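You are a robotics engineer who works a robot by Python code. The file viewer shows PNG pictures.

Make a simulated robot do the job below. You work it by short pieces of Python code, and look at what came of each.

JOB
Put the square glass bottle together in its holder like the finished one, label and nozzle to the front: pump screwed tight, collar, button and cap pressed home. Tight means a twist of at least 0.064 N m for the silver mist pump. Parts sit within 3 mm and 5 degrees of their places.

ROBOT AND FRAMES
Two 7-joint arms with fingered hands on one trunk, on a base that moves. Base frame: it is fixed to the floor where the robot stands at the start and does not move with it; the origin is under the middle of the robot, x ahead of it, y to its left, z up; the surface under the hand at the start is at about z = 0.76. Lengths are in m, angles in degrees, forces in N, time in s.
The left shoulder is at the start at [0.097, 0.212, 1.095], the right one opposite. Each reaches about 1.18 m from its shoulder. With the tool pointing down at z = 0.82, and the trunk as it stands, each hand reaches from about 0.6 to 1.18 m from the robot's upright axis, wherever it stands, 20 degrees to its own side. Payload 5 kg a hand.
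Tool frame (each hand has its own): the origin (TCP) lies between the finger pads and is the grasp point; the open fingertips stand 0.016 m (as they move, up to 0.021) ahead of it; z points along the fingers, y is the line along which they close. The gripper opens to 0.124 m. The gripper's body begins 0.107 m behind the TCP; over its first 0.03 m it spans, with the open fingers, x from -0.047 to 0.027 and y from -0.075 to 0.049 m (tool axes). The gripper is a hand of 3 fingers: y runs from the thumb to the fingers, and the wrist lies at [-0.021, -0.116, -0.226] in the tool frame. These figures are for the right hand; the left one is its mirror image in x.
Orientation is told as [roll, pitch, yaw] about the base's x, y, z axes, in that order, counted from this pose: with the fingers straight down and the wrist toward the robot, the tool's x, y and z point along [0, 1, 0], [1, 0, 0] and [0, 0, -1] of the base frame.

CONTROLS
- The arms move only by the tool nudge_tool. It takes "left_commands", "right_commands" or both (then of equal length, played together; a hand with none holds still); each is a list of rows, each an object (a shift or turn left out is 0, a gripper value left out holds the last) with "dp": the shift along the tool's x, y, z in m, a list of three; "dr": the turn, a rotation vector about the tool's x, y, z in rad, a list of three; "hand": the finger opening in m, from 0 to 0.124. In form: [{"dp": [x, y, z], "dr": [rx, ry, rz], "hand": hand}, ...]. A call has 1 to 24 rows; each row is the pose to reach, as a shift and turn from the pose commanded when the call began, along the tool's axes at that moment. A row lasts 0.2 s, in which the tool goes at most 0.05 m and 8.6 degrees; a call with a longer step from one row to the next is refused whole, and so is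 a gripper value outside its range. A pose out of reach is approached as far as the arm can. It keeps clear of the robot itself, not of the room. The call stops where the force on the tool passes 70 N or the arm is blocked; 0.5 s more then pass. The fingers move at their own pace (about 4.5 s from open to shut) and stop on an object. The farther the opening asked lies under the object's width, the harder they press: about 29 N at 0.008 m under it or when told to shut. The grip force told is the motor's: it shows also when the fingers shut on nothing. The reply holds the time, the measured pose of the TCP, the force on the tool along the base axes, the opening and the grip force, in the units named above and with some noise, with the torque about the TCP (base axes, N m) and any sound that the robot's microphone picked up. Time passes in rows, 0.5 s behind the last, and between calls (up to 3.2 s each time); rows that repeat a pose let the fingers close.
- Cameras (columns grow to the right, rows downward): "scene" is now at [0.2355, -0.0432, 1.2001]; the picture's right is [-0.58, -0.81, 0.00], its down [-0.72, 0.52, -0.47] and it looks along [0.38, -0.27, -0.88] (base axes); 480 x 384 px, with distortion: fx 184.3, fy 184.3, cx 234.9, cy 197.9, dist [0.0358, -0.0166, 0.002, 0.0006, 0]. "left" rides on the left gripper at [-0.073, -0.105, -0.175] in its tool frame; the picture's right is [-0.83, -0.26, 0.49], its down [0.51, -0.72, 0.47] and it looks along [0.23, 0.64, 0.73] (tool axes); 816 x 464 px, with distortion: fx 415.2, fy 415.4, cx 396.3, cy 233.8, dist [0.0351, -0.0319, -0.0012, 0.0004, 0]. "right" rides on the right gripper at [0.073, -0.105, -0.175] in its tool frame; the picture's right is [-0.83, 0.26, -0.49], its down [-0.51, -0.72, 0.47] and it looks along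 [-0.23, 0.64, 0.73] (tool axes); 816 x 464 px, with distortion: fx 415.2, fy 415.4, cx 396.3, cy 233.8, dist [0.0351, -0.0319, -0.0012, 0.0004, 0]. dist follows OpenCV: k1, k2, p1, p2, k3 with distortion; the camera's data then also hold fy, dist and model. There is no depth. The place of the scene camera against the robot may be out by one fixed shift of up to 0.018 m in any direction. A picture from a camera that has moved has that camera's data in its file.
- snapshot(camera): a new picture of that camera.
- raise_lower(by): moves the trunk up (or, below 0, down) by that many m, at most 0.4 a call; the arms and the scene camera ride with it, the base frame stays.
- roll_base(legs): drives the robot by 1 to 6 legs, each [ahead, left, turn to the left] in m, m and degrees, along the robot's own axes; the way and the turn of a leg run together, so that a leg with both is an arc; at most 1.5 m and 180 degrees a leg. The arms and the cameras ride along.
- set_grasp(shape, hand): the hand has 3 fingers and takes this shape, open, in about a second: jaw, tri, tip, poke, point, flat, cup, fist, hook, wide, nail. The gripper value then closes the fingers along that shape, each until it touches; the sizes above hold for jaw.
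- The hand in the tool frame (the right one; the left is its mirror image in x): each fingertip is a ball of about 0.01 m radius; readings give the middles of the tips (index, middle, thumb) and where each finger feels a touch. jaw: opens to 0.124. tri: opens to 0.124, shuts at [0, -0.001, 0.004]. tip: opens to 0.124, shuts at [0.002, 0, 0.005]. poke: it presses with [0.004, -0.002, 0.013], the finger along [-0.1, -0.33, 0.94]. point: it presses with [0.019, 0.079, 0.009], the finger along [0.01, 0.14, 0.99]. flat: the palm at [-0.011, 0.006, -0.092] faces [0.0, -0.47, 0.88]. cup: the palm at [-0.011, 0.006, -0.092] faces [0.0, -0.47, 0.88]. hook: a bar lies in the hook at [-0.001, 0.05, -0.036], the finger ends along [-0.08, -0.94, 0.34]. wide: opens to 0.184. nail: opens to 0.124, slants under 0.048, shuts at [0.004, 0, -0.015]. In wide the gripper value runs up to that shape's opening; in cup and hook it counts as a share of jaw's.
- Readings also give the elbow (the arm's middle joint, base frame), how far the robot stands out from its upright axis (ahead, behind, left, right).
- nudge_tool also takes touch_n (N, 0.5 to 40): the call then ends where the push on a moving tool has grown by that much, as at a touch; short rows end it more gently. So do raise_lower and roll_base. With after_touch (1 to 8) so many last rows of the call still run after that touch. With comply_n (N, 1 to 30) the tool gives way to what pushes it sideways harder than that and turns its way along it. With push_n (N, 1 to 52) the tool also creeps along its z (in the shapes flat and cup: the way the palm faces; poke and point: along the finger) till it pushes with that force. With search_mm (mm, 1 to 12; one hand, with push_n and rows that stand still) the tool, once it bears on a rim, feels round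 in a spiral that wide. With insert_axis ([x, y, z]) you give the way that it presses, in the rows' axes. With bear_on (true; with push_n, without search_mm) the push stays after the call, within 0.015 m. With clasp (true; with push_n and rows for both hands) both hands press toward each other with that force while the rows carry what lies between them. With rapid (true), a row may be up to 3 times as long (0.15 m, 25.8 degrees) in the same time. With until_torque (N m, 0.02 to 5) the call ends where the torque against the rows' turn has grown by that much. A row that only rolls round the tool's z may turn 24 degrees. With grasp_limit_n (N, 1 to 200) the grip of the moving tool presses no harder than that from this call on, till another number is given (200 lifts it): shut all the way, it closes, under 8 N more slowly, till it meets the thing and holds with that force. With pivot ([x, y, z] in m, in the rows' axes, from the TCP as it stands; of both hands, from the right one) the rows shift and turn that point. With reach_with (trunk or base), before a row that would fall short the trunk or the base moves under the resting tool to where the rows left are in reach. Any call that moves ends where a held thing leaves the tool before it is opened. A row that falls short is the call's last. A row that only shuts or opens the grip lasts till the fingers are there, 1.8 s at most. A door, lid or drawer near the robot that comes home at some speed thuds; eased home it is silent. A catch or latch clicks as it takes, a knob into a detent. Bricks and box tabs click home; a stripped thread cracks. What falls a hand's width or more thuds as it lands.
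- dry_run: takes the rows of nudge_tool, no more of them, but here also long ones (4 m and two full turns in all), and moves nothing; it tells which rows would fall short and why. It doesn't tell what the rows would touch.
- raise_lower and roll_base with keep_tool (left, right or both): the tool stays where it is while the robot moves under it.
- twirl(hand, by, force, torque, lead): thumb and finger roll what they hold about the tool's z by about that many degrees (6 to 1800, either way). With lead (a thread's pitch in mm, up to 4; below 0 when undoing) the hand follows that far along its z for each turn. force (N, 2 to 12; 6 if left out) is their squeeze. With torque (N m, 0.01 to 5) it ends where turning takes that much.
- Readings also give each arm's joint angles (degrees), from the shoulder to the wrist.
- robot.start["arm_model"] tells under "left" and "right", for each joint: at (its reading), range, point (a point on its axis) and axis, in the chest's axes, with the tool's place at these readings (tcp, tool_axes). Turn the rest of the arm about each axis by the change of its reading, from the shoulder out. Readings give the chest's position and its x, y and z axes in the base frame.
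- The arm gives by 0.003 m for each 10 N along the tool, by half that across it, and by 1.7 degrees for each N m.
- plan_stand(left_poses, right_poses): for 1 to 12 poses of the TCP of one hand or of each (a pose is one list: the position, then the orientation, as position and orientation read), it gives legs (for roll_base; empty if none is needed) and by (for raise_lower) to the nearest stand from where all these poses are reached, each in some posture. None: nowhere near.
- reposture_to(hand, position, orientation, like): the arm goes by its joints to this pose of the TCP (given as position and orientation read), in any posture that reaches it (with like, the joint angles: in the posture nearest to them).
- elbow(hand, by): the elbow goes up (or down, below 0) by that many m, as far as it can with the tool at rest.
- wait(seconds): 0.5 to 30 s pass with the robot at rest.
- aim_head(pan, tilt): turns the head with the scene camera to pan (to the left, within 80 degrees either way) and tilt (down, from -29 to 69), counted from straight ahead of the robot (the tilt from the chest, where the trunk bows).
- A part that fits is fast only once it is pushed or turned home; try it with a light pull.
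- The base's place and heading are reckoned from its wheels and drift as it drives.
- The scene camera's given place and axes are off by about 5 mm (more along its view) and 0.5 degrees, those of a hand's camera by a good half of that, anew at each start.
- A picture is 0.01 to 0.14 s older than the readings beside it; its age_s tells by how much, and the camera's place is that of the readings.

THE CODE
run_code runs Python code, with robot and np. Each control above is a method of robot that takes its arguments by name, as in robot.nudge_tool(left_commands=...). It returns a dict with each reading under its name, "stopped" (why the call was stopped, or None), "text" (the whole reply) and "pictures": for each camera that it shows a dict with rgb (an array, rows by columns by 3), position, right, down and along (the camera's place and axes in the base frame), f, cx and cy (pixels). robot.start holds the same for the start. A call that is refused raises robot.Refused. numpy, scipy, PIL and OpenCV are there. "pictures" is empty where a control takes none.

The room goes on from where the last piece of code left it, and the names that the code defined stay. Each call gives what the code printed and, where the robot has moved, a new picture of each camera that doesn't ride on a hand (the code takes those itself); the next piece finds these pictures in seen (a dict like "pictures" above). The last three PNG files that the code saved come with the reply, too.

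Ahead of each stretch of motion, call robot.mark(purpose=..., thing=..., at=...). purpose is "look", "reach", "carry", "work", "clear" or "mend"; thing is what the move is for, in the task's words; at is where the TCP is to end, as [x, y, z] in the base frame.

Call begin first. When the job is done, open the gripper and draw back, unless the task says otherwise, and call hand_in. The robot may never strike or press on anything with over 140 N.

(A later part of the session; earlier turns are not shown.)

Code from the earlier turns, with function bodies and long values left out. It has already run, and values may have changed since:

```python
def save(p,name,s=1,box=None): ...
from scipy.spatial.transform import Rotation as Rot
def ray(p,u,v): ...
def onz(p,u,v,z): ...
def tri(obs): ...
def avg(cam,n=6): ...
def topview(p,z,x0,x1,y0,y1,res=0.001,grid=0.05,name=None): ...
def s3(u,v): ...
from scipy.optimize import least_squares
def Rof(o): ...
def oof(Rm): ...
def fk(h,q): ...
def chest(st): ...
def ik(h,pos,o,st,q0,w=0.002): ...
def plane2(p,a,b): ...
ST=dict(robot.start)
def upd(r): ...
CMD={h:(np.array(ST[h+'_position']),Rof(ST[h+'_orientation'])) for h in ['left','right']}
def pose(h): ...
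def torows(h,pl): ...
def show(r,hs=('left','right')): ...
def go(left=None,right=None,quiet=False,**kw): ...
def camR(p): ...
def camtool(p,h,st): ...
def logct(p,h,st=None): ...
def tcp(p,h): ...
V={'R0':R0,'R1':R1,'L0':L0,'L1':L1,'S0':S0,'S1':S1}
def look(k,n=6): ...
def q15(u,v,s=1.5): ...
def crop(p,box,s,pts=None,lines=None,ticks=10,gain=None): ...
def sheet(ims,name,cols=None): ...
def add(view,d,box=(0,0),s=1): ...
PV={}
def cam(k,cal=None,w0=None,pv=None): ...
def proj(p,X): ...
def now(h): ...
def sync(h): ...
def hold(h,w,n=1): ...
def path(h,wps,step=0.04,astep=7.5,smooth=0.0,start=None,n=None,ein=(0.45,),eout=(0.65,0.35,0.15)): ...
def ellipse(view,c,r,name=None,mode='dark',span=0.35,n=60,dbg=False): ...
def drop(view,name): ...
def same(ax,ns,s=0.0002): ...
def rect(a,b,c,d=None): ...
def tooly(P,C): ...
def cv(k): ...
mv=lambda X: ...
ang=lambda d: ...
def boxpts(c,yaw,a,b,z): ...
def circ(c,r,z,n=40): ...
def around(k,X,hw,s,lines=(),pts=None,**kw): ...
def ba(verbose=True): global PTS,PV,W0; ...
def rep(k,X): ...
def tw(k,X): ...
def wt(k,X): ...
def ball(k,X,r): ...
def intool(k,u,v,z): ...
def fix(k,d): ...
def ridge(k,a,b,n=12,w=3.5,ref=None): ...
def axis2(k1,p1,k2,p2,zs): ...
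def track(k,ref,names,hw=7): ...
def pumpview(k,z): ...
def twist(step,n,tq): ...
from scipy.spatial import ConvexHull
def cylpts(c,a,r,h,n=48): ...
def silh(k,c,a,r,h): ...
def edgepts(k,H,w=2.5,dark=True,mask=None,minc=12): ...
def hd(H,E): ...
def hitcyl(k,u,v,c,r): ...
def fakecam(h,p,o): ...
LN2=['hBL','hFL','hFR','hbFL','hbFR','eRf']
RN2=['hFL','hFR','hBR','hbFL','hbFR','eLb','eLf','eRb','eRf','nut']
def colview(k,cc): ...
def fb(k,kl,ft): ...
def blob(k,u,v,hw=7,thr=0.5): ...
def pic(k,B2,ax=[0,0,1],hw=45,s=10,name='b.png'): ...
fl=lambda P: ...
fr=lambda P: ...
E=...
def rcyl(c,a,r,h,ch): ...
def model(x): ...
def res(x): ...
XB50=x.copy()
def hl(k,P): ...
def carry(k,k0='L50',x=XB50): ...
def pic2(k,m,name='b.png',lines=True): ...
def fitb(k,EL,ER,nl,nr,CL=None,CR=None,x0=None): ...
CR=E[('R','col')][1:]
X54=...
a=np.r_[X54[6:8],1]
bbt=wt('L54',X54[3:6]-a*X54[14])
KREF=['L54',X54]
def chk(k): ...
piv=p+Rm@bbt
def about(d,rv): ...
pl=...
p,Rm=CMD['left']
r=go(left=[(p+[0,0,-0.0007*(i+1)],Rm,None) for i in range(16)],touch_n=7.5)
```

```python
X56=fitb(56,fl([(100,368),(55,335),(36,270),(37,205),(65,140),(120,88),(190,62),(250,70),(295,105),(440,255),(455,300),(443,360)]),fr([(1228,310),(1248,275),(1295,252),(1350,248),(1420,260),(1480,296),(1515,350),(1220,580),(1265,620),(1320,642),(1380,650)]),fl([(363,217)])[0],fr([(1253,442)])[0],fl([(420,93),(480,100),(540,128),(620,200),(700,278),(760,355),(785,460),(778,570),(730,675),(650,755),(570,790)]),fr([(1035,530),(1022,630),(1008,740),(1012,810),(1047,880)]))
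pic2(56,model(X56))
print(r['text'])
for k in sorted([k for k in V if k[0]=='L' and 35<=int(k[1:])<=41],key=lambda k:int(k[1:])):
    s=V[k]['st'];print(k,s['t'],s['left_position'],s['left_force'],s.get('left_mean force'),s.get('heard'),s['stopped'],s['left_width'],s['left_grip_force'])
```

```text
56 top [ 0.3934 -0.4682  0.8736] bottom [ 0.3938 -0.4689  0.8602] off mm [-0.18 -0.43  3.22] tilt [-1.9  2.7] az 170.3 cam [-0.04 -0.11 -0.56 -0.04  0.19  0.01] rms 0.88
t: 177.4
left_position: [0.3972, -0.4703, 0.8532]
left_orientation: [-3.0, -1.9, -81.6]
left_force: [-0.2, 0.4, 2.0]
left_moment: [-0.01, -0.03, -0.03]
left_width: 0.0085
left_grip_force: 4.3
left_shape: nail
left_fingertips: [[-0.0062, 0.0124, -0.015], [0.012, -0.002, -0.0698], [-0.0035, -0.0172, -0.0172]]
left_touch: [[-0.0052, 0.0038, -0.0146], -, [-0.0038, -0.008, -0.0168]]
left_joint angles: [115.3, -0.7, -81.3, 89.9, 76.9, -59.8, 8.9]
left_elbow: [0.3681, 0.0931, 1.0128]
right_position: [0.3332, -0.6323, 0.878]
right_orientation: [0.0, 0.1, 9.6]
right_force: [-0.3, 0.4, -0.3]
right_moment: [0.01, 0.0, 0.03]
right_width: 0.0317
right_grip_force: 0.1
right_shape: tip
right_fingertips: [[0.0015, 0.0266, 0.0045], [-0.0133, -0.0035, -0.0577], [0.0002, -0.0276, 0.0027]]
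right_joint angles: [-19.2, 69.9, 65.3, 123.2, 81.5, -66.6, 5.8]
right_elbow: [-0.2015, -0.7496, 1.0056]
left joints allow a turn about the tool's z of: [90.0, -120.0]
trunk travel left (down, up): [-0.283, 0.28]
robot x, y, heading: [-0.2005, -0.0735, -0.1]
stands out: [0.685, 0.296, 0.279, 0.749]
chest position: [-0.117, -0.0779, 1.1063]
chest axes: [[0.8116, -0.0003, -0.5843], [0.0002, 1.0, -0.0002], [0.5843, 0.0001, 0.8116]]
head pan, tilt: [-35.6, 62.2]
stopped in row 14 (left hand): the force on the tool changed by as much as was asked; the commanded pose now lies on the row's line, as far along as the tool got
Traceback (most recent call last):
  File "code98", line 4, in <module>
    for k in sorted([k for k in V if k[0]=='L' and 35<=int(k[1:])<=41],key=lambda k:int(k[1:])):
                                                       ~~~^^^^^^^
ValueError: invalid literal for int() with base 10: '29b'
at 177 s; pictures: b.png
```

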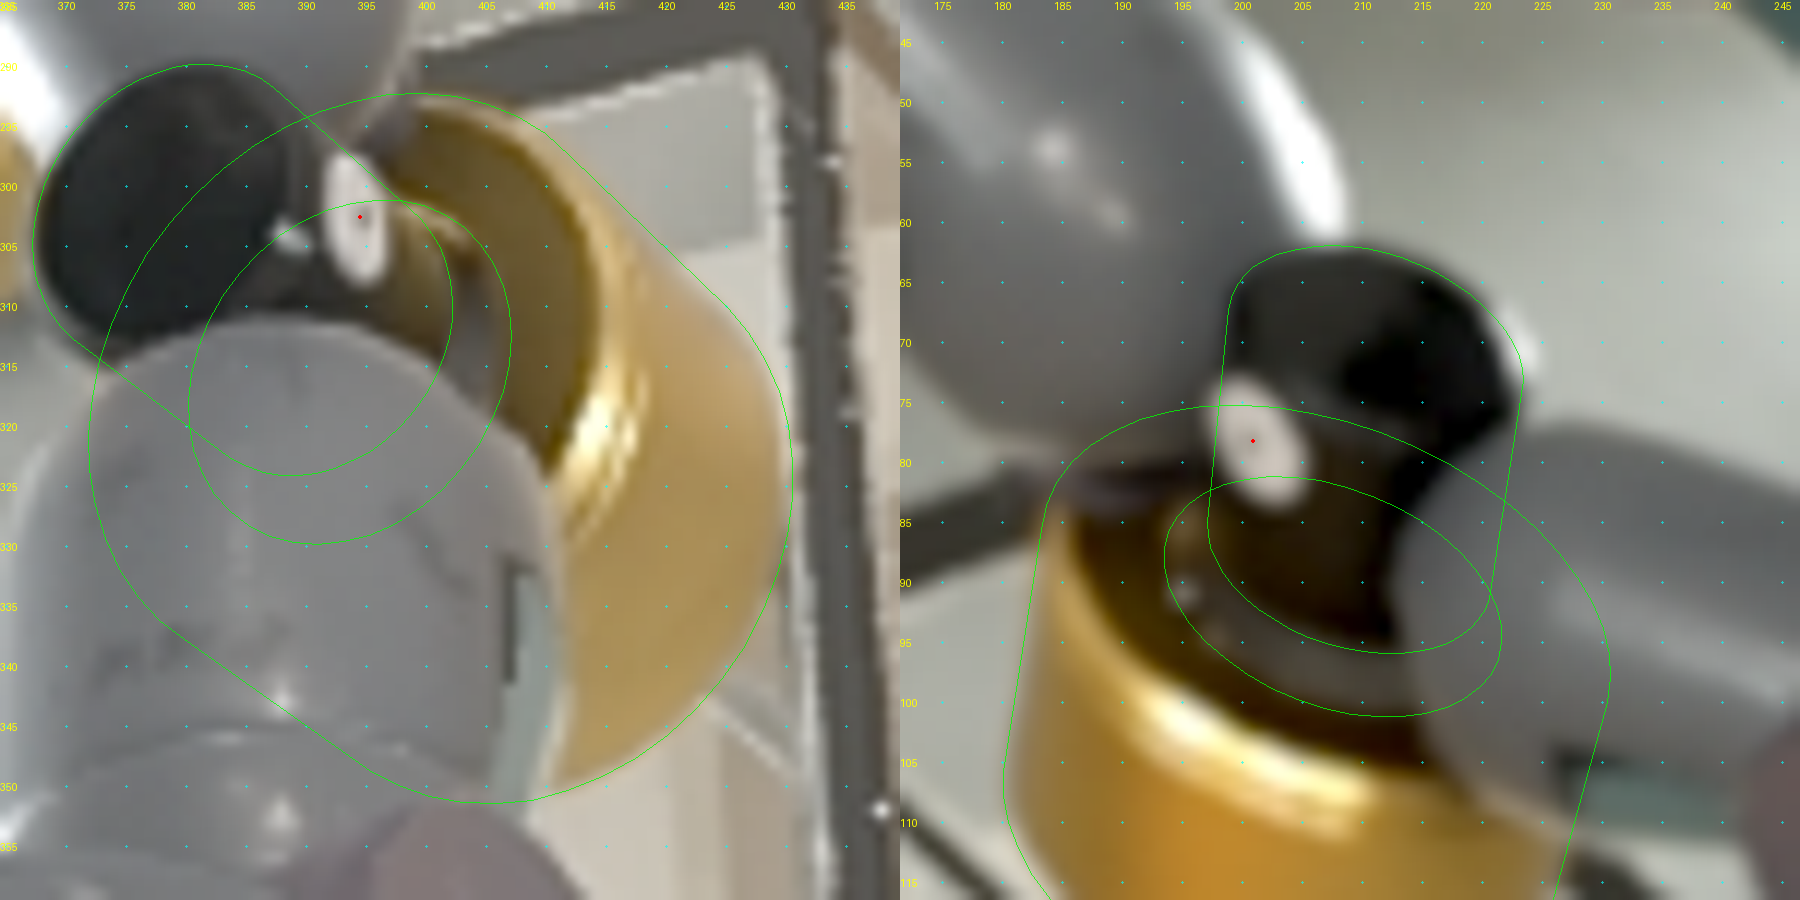

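```python
a=np.r_[X56[6:8],1];bbt=wt('L56',X56[3:6]-a*0.003);print(bbt)
p,Rm=CMD['left'];piv=p+Rm@bbt
pl=[(p,Rm,0.016)]*2+[about([0.0001,0,0.0012],[-0.4,0,0.3]),about([0.0003,0,0.0026],[-1.0,0,0.7]),about([0.0003,0,0.003],[-1.2,0,0.8])]
r=go(left=pl)
look(57);PV['L57']=PV['L56'].copy();track('L57','L56',LN2);track('R57','R50',RN2)
pic2(57,model(X56))
ft=np.array(ST['left_fingertips']);print('button top in tool',wt('L57',X56[3:6]),'tips',tw('L57',ft[0]),tw('L57',ft[2]))
sheet([crop(V['L57'],(365,285,440,360),12,gain=(0,200,0.55),ticks=5),crop(V['R57'],(172,42,247,117),12,gain=(20,200,0.6),ticks=5)],'a.png')
```

```text
[-0.0045 -0.0017 -0.0185]
t 179.8 stopped: None
   left_position: [0.3981, -0.4705, 0.8532]
   left_orientation: [-3.6, -2.9, -80.7]
   left_force: [-0.5, 0.2, -0.1]
   left_moment: [0.0, 0.0, 0.0]
   left_width: 0.0165
   left_grip_force: 0.1
   left_shape: nail
   left_fingertips: [[-0.0048, 0.017, -0.0148], [0.0113, -0.0044, -0.0607], [-0.0026, -0.0189, -0.017]]
   left_joint angles: [114.9, -0.1, -81.0, 90.6, 76.2, -59.0, 10.0]
   left_elbow: [0.3724, 0.0981, 1.0102]
   left joints allow a turn about the tool's z of: [100.0, -130.0]
   robot x, y, heading: [-0.2004, -0.0735, -0.1]
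   chest position: [-0.1166, -0.0783, 1.1063]
right tcp [ 0.334  -0.6324  0.878 ] [0.03 0.06 9.64] cmd [ 0.335 -0.63   0.877] [ 0.  0. 10.]
left tcp [ 0.3976 -0.4705  0.8551] [ -3.62  -2.87 -80.78] cmd [ 0.3975 -0.4706  0.8562] [ -3.18  -3.09 -80.79]
['hBL', 'hFL', 'hFR', 'hbFL', 'hbFR', 'eRf'] L57 pose fix [ 0.1  0.2 -1.2  0.9 -0.2  0. ] res [ 0.1 -0.2  0.1 -0.   0.1  0.1 -0.1 -0.1 -0.   0.3 -0.2  0.1]
['hFL', 'hFR', 'hBR', 'hbFL', 'hbFR', 'eLb', 'eLf', 'eRb', 'eRf', 'nut'] R57 pose fix [-0.4 -0.1 -0.4 -0.3  0.7  0. ] res [ 0.   0.1 -0.1 -0.1 -0.   0.1 -0.  -0.   0.   0.   0.   0.  -0.   0.
  0.  -0.   0.   0.1 -0.  -0. ]
button top in tool [-0.0053 -0.0016 -0.0197] tips [ 0.3965 -0.4868  0.8697] [ 0.3931 -0.4509  0.87  ]
at 180 s; pictures: scene, b.png, a.png
```

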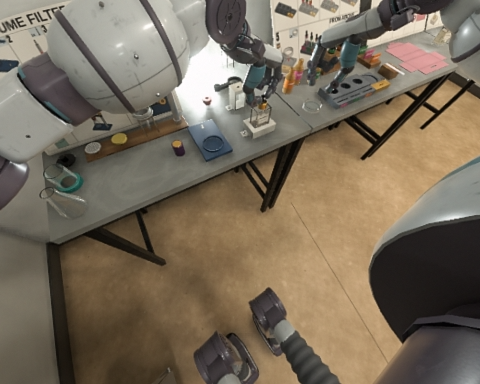

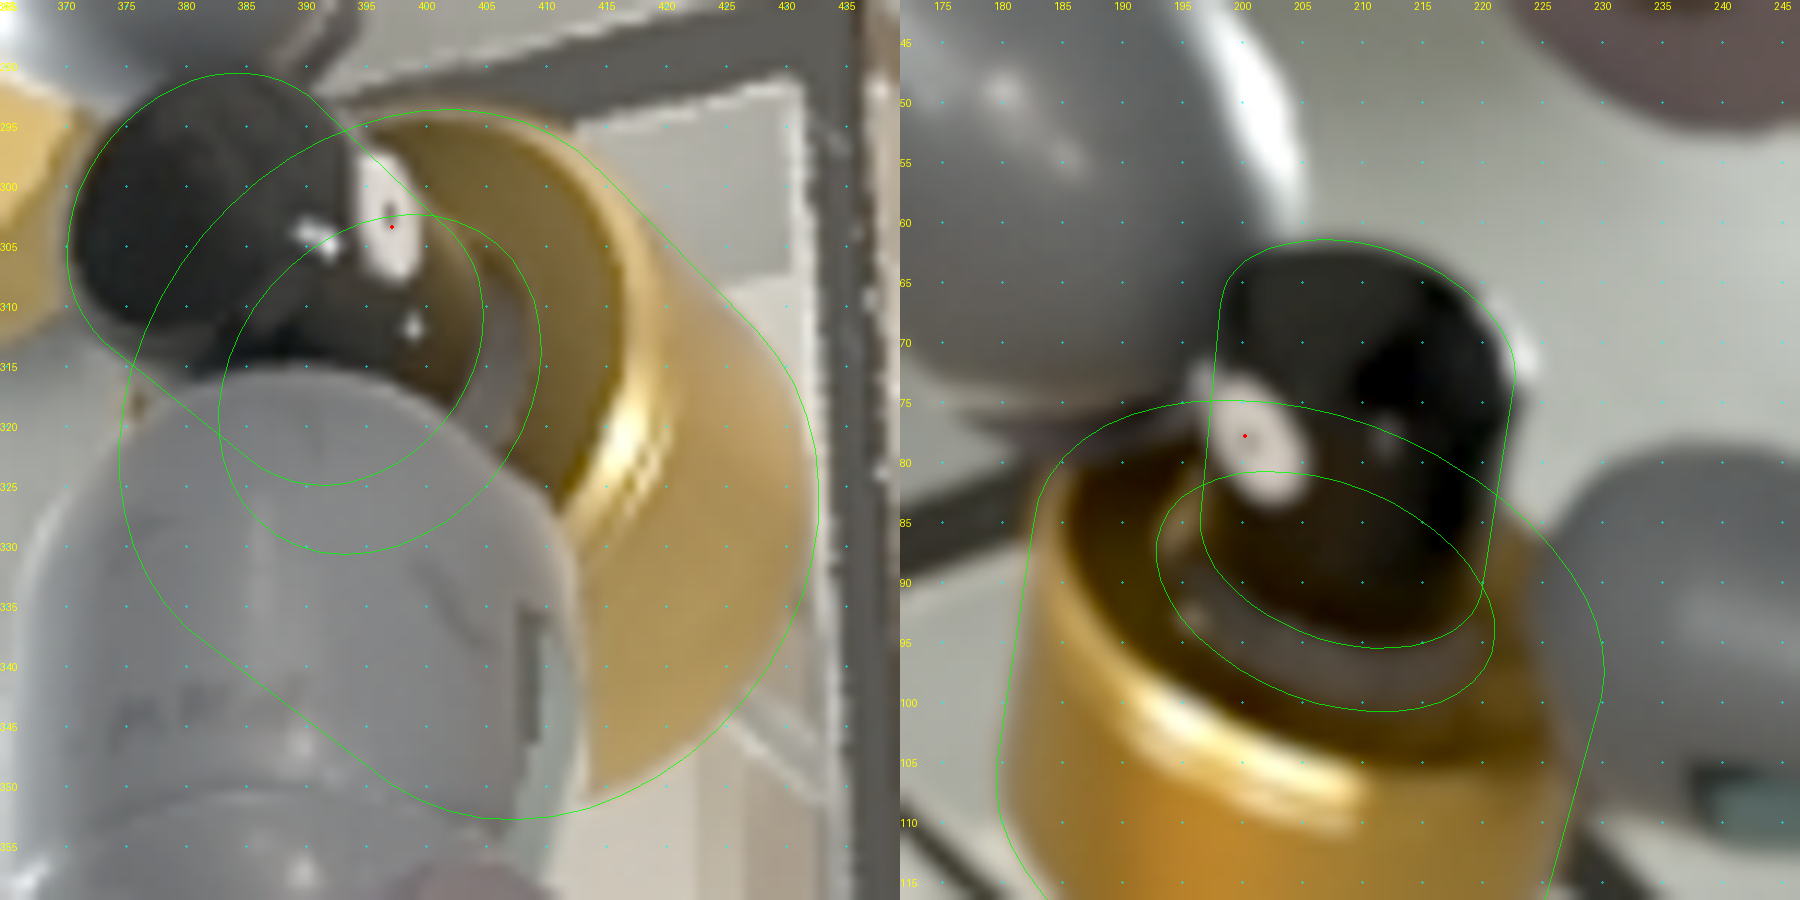

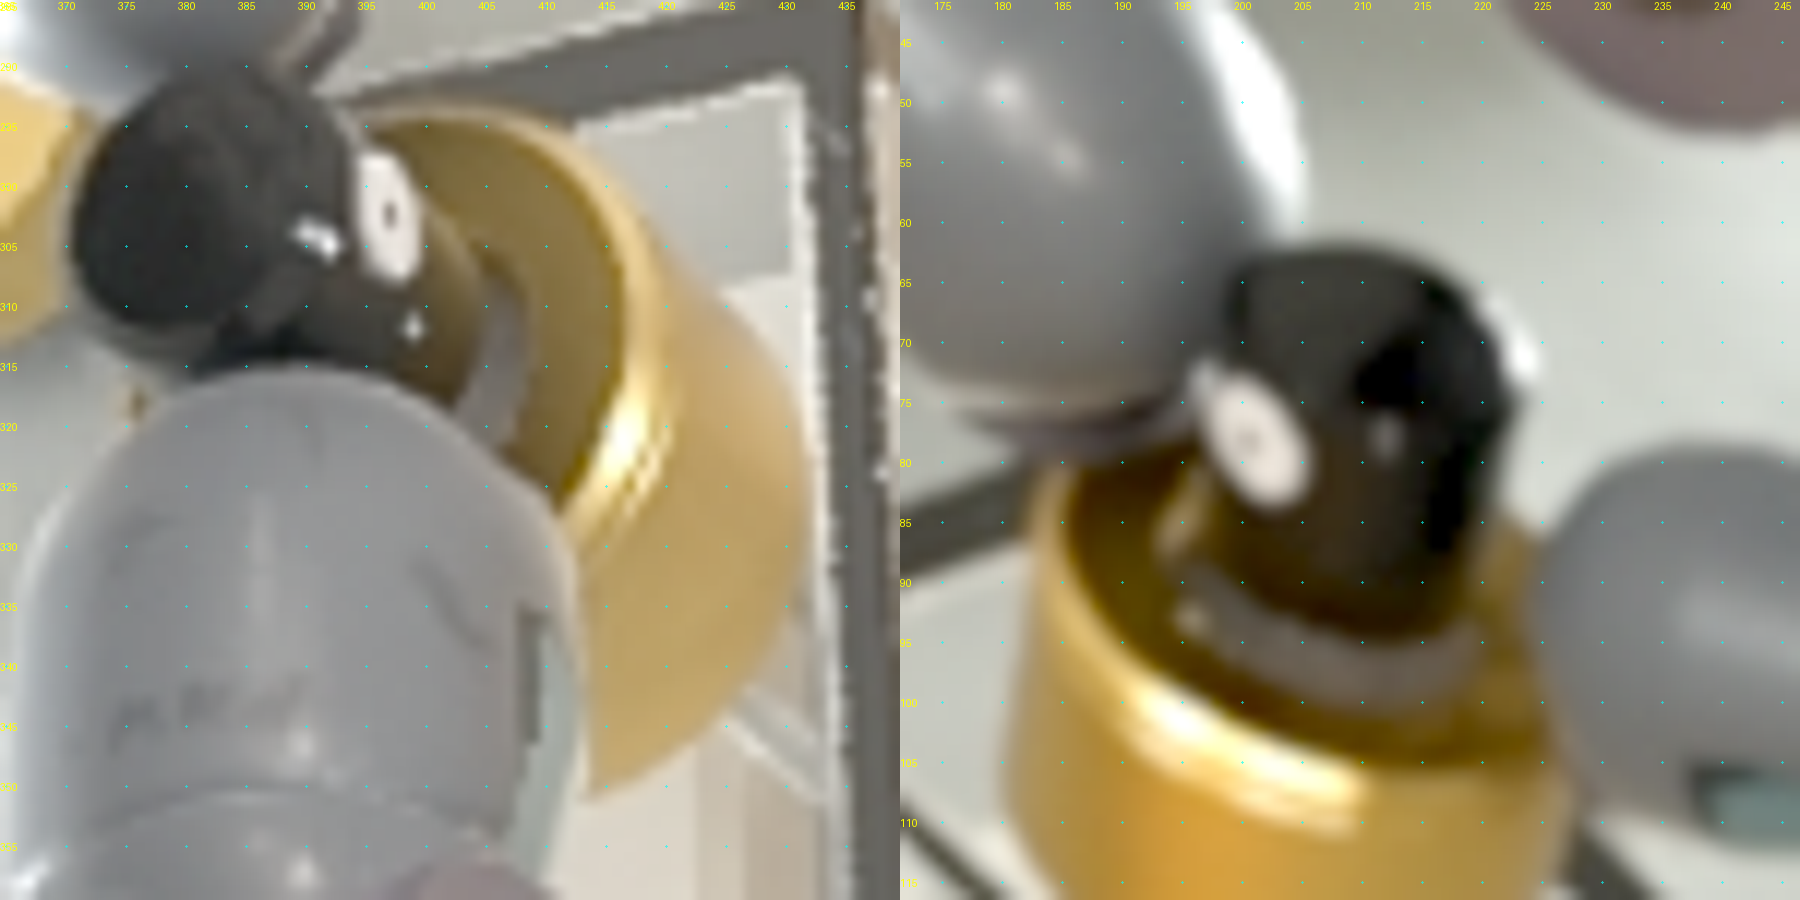

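```python
X57=fitb(57,fl([(190,378),(130,348),(88,308),(70,245),(78,180),(115,120),(180,80),(300,92),(340,125),(430,205),(470,255),(485,310),(478,365),(455,410)]),fr([(1222,310),(1245,272),(1290,250),(1345,246),(1415,258),(1475,292),(1512,345),(1521,400),(1505,470),(1490,540),(1465,615),(1420,645),(1215,570),(1262,618),(1320,642),(1380,650)]),fl([(390,214)])[0],fr([(1250,441)])[0],fl([(370,112),(430,102),(500,107),(570,135),(650,210),(720,285),(785,365),(812,470),(805,580),(760,685),(680,765),(600,798)]),fr([(1060,470),(1033,530),(1020,630),(1005,740),(1010,810),(1045,880),(1575,830)]))
pic2(57,model(X57))
X,res=tri([(cv('L57'),*fl([(390,214)])[0]),(cv('R57'),*fr([(1250,441)])[0])]);print(X,res,ang(X-X57[:3]),np.linalg.norm((X-X57[:3])[:2]))
print('button top in tool',wt('L57',X57[3:6]),'tips',tw('L57',ft[0]),tw('L57',ft[2]))
for k in range(35,42):
    s=V['L%d'%k]['st'];print(k,s['t'],s['left_position'],s['left_force'],s.get('left_mean force'),s.get('heard'),s['stopped'],s['left_width'],s['left_grip_force'])
sheet([crop(V['L57'],(380,260,520,440),5,ticks=10),crop(V['R57'],(120,60,280,240),5,ticks=10)],'a.png')
```

```text
57 top [ 0.3934 -0.4686  0.8736] bottom [ 0.3937 -0.4688  0.8602] off mm [-0.33 -0.11  3.2 ] tilt [-1.1  0.7] az 171.5 cam [ 0.15  0.01 -0.19 -0.   -0.03  0.  ] rms 1.04
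[ 0.387  -0.4677  0.8697] [array([0.2, 0. ]), array([ 0.1, -0.1])] 172.13642427678067 0.0070575536583207844
button top in tool [-0.0054 -0.0012 -0.0198] tips [ 0.3967 -0.4868  0.8695] [ 0.3932 -0.4509  0.8698]
35 123.6 [0.449, -0.2601, 0.8964] [0.5, 0.0, -0.3] [-0.48, -0.29, -0.11] None None 0.0133 15.4
36 127.6 [0.3866, -0.4676, 0.8839] [-0.1, 0.2, -0.2] [-0.48, -0.29, -0.11] None None 0.0133 15.1
37 128.4 [0.386, -0.4665, 0.8752] [-1.0, -0.2, 0.0] [-0.48, -0.29, -0.11] None None 0.0133 15.4
38 132.6 [0.3854, -0.4676, 0.8587] [0.1, 0.0, 2.5] [-0.48, -0.29, -0.11] None None 0.0138 15.3
39 134.3 [0.3846, -0.4675, 0.8552] [1.3, 2.3, 17.0] [0.92, 0.69, 14.08] snap None 0.0142 15.1
40 135.8 [0.3848, -0.4679, 0.8557] [-1.0, 0.8, 4.2] [-0.76, 0.42, 3.93] snap None 0.0139 15.7
41 137.1 [0.3849, -0.4687, 0.859] [0.5, -0.4, -1.7] [0.1, -0.03, -1.67] snap None 0.0137 14.9
at 180 s; pictures: b.png, a.png
```

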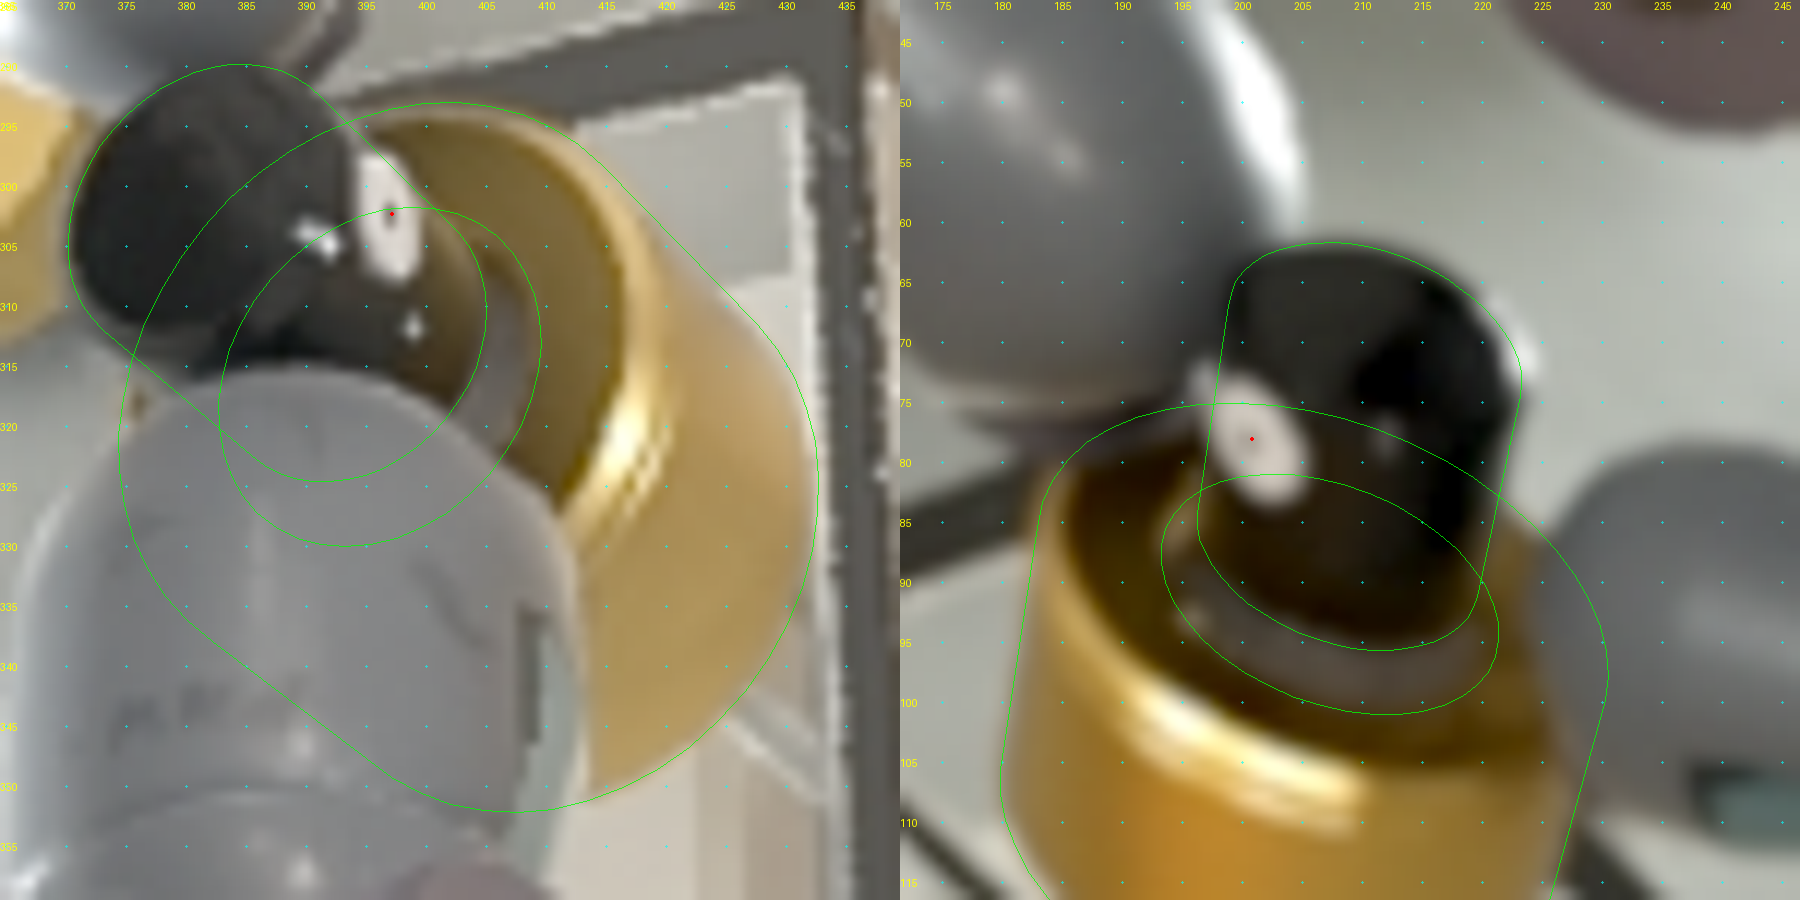

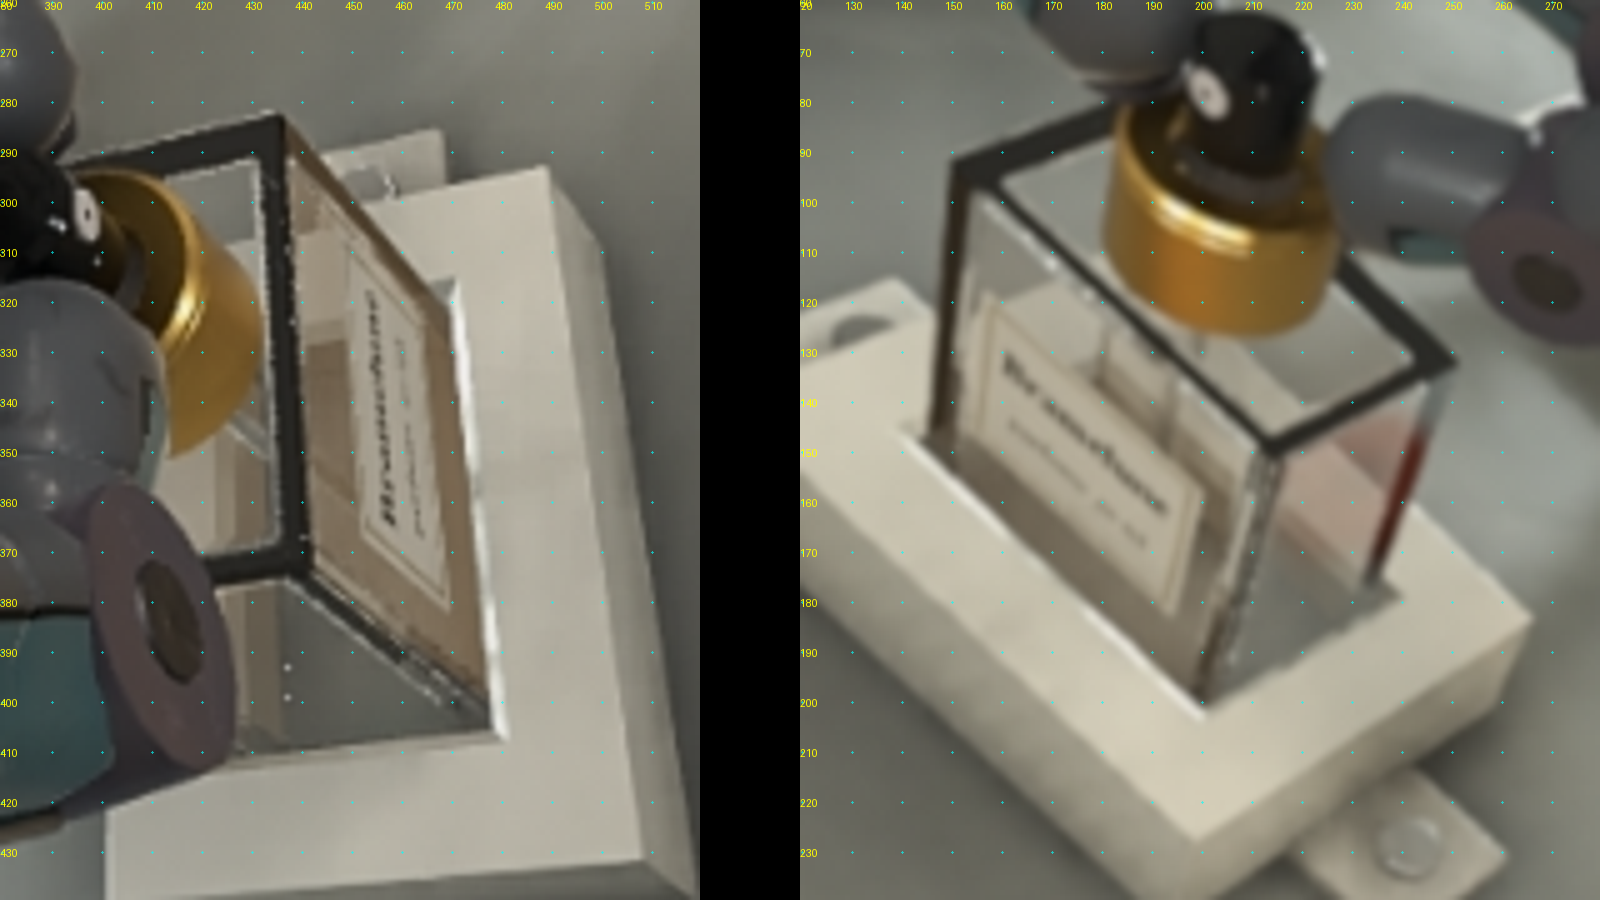

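```python
FR=tri([(cv('L57'),436.3,281.8),(cv('R57'),213.6,151.2)]);FL=tri([(cv('L57'),442.6,373.8),(cv('R57'),149.6,92.2)]);print(FR,FL,'bottle front az',ang(FL[0]-FR[0])+90)
p,Rm=CMD['left'];q=p+Rm@np.array([-0.0008,0.0003,0]);q[2]=p[2]+0.0014
r=go(left=[((p+q)/2,Rm,None),(q,Rm,None)]+[(q,Rm,0.0)]*4,grasp_limit_n=14)
look(58);PV['L58']=PV['L57'].copy();track('L58','L57',LN2);track('R58','R50',RN2)
pic2(58,model(X57))
ft=np.array(ST['left_fingertips']);print('button top in tool',wt('L58',X57[3:6]),'tips',tw('L58',ft[0]),tw('L58',ft[2]))
sheet([crop(V['L58'],(365,285,440,360),12,gain=(0,200,0.55),ticks=5),crop(V['R58'],(172,42,247,117),12,gain=(20,200,0.6),ticks=5)],'a.png')
```

```text
(array([ 0.3755, -0.4917,  0.8387]), [array([-0.2, -0. ]), array([-0.2,  0.1])]) (array([ 0.3816, -0.4414,  0.8377]), [array([-0.3, -0.1]), array([-0.3,  0.1])]) bottle front az 173.06825341036978
t 181.8 stopped: None
   left_position: [0.3987, -0.4717, 0.8553]
   left_orientation: [-3.6, -2.9, -80.7]
   left_force: [0.7, 1.5, 0.0]
   left_mean force: [0.06, -0.23, -0.08]
   left_moment: [0.01, 0.01, 0.02]
   left_width: 0.0073
   left_grip_force: 14.2
   left_shape: nail
   left_fingertips: [[-0.0058, 0.0136, -0.0146], [0.0122, -0.0048, -0.0683], [-0.0033, -0.0153, -0.0169]]
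   left_touch: [[-0.0058, 0.0056, -0.0149], -, [-0.0039, -0.0077, -0.0159]]
   left_joint angles: [114.9, -0.2, -80.9, 90.6, 76.2, -59.1, 10.1]
   left_elbow: [0.3708, 0.0963, 1.011]
   left joints allow a turn about the tool's z of: [100.0, -130.0]
   robot x, y, heading: [-0.2004, -0.0735, -0.1]
   chest position: [-0.1166, -0.0782, 1.1063]
right tcp [ 0.334  -0.6323  0.8779] [0.03 0.07 9.64] cmd [ 0.335 -0.63   0.877] [ 0.  0. 10.]
left tcp [ 0.3973 -0.4709  0.8563] [ -3.61  -2.9  -80.81] cmd [ 0.3968 -0.4711  0.8576] [ -3.18  -3.09 -80.79]
['hBL', 'hFL', 'hFR', 'hbFL', 'hbFR', 'eRf'] L58 pose fix [-0.   0.3 -0.7  0.5  0.4  0.8] res [ 0.2  0.1 -0.1 -0.2 -0.1  0.3  0.1  0.1 -0.2 -0.4  0.1  0.2]
['hFL', 'hFR', 'hBR', 'hbFL', 'hbFR', 'eLb', 'eLf', 'eRb', 'eRf', 'nut'] R58 pose fix [-0.4 -0.1 -0.3 -0.4  0.7  0.2] res [ 0.  0.  0. -0. -0.  0. -0.  0. -0.  0. -0.  0. -0.  0.  0. -0. -0.  0.
 -0. -0.]
button top in tool [-0.0046 -0.0015 -0.018 ] tips [ 0.3945 -0.4839  0.8711] [ 0.3924 -0.4548  0.8718]
at 182 s; pictures: scene, b.png, a.png
```

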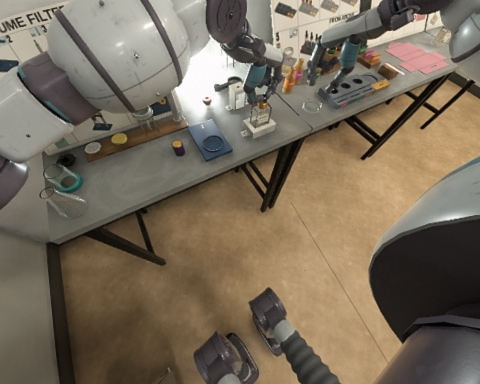

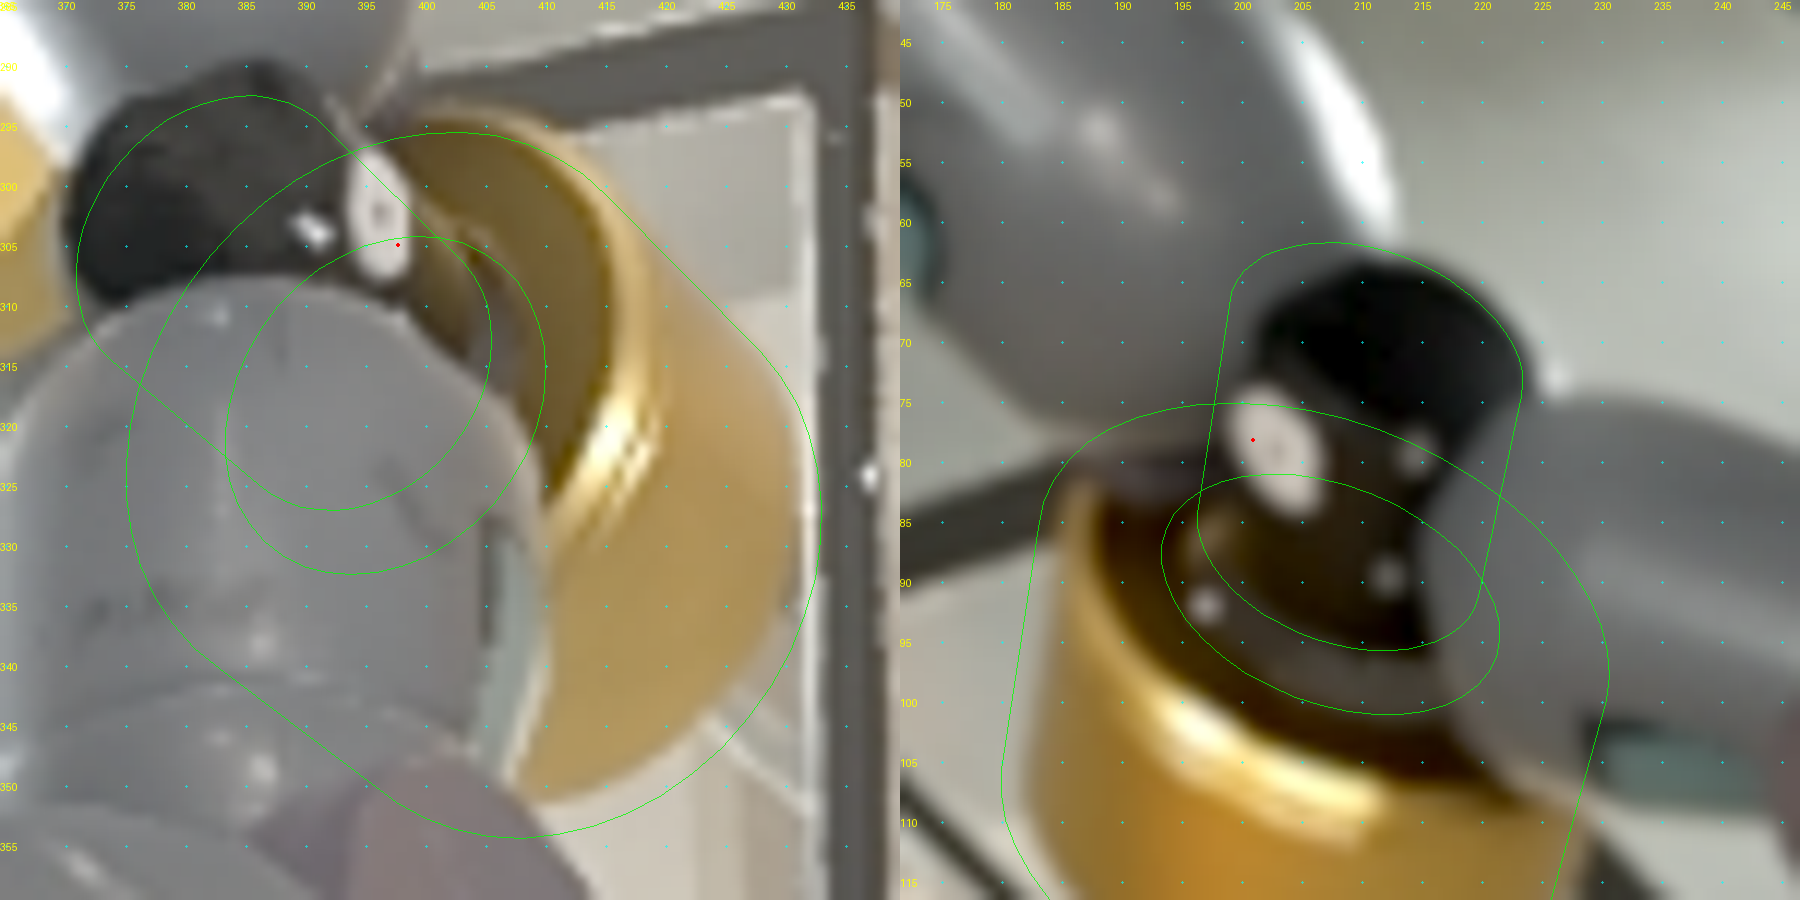

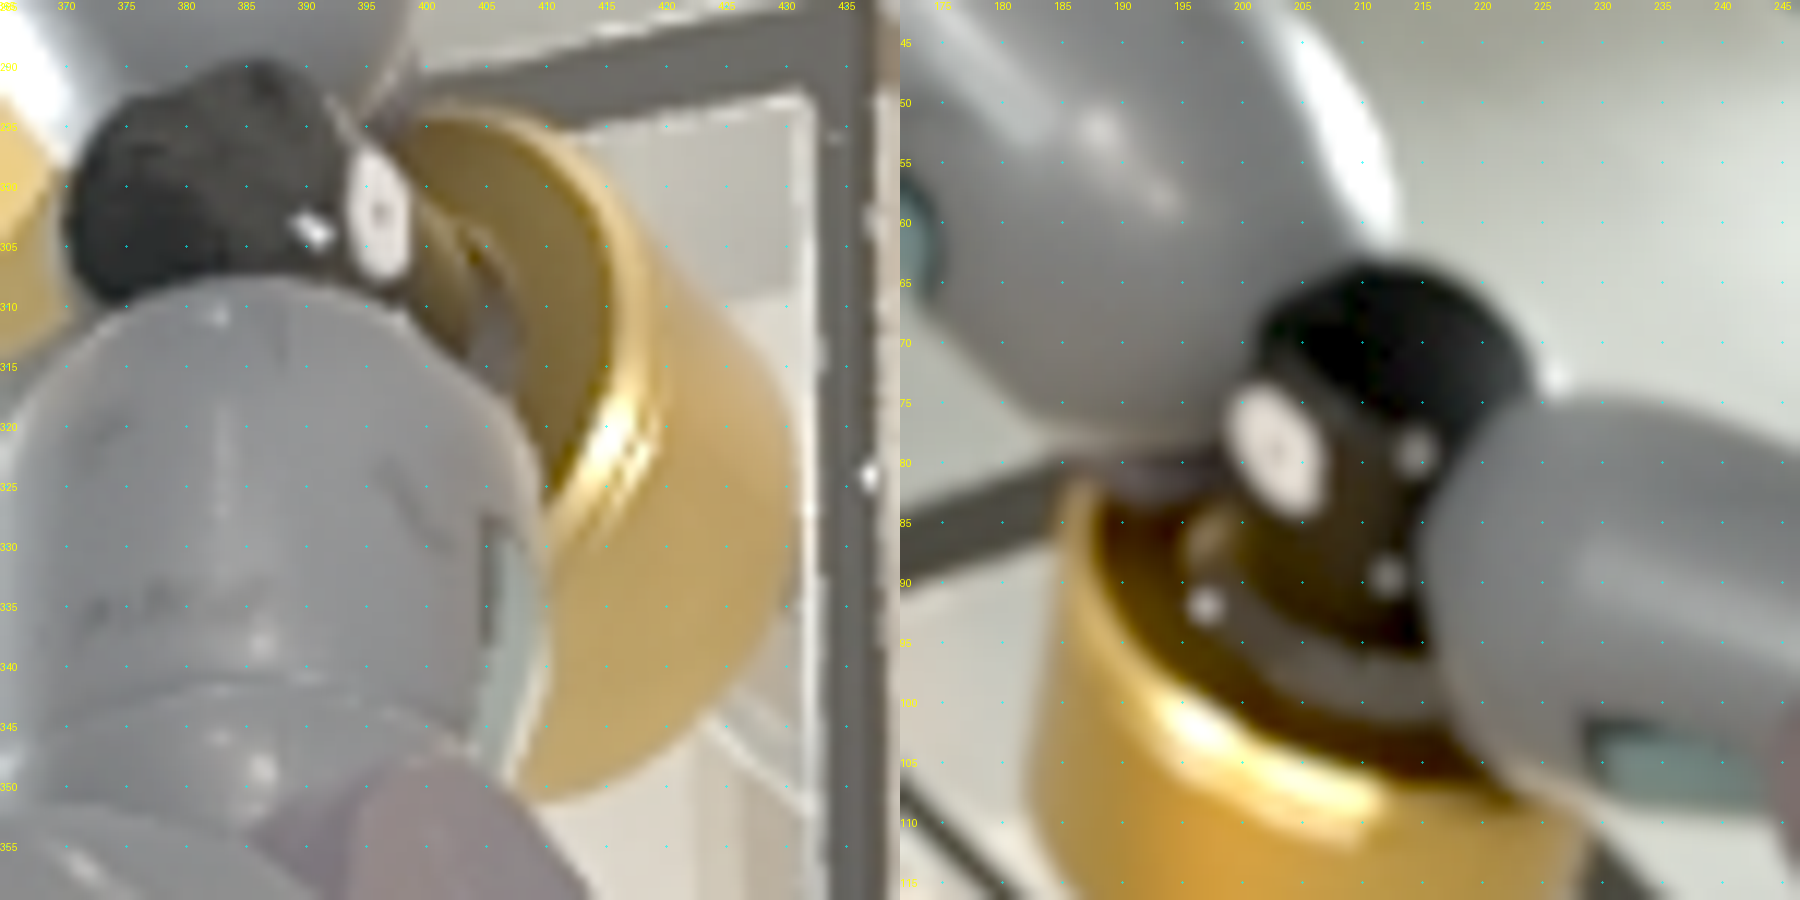

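```python
p,Rm=CMD['left'];q=p+[0,0.0011,0];P58=q.copy();RB=Rm.copy()
pl=[((p+q)/2+[0,0.0003,0],Rm,None)]+[(q,Rm,None)]*7
ax=[float(v) for v in Rm.T@np.array([0,0,-1.])]
try:
    r=go(left=pl,push_n=15,insert_axis=ax)
except robot.Refused as e:
    print('refused',e);r=None
if r:
    print('heard',r.get('heard'))
    look(59);PV['L59']=PV['L57'].copy();track('L59','L57',LN2);track('R59','R50',RN2)
    pic2(59,model(X57))
    ft=np.array(ST['left_fingertips']);print('tips',tw('L59',ft[0]),tw('L59',ft[2]))
    sheet([crop(V['L59'],(365,285,440,360),12,gain=(0,200,0.55),ticks=5),crop(V['R59'],(172,42,247,117),12,gain=(20,200,0.6),ticks=5)],'a.png')
```

```text
t 183.7 stopped: None
   left_position: [0.3973, -0.4697, 0.8498]
   left_orientation: [-3.7, -3.2, -80.7]
   left_force: [1.9, 2.6, 14.8]
   left_mean force: [1.07, 2.04, 13.15]
   left_moment: [0.05, 0.08, -0.02]
   left_width: 0.01
   left_grip_force: 13.9
   left_shape: nail
   left_fingertips: [[-0.0058, 0.0128, -0.0161], [0.0123, -0.0035, -0.0706], [-0.0025, -0.0153, -0.0181]]
   left_touch: [[-0.0059, 0.0056, -0.0142], -, [-0.0019, -0.008, -0.0153]]
   left_joint angles: [114.4, 0.0, -81.0, 90.7, 75.7, -58.8, 10.0]
   left_elbow: [0.37, 0.1012, 1.003]
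   left joints allow a turn about the tool's z of: [100.0, -130.0]
   robot x, y, heading: [-0.2004, -0.0735, -0.1]
   chest position: [-0.118, -0.0764, 1.1067]
heard None
right tcp [ 0.3334 -0.6316  0.8787] [-0.03  0.04  9.65] cmd [ 0.335 -0.63   0.877] [ 0.  0. 10.]
left tcp [ 0.3962 -0.4689  0.8505] [ -3.59  -3.13 -80.66] cmd [ 0.3973 -0.4697  0.8498] [ -3.7  -3.2 -80.7]
['hBL', 'hFL', 'hFR', 'hbFL', 'hbFR', 'eRf'] L59 pose fix [ 0.7 -0.3 -0.3  0.2 -0.5 -0.5] res [ 0.  -0.1 -0.1 -0.1 -0.2  0.1 -0.2  0.   0.4  0.3  0.1 -0.1]
['hFL', 'hFR', 'hBR', 'hbFL', 'hbFR', 'eLb', 'eLf', 'eRb', 'eRf', 'nut'] R59 pose fix [-0.5 -0.1 -0.3 -0.6  0.6  0.1] res [-0.   0.1 -0.2 -0.2 -0.2 -0.3 -0.1  0.1 -0.2  0.2  0.2 -0.1  0.1  0.
 -0.   0.1  0.6  0.2 -0.1 -0.1]
tips [ 0.3941 -0.4816  0.8673] [ 0.393  -0.4533  0.8676]
at 184 s; pictures: scene, b.png, a.png
```

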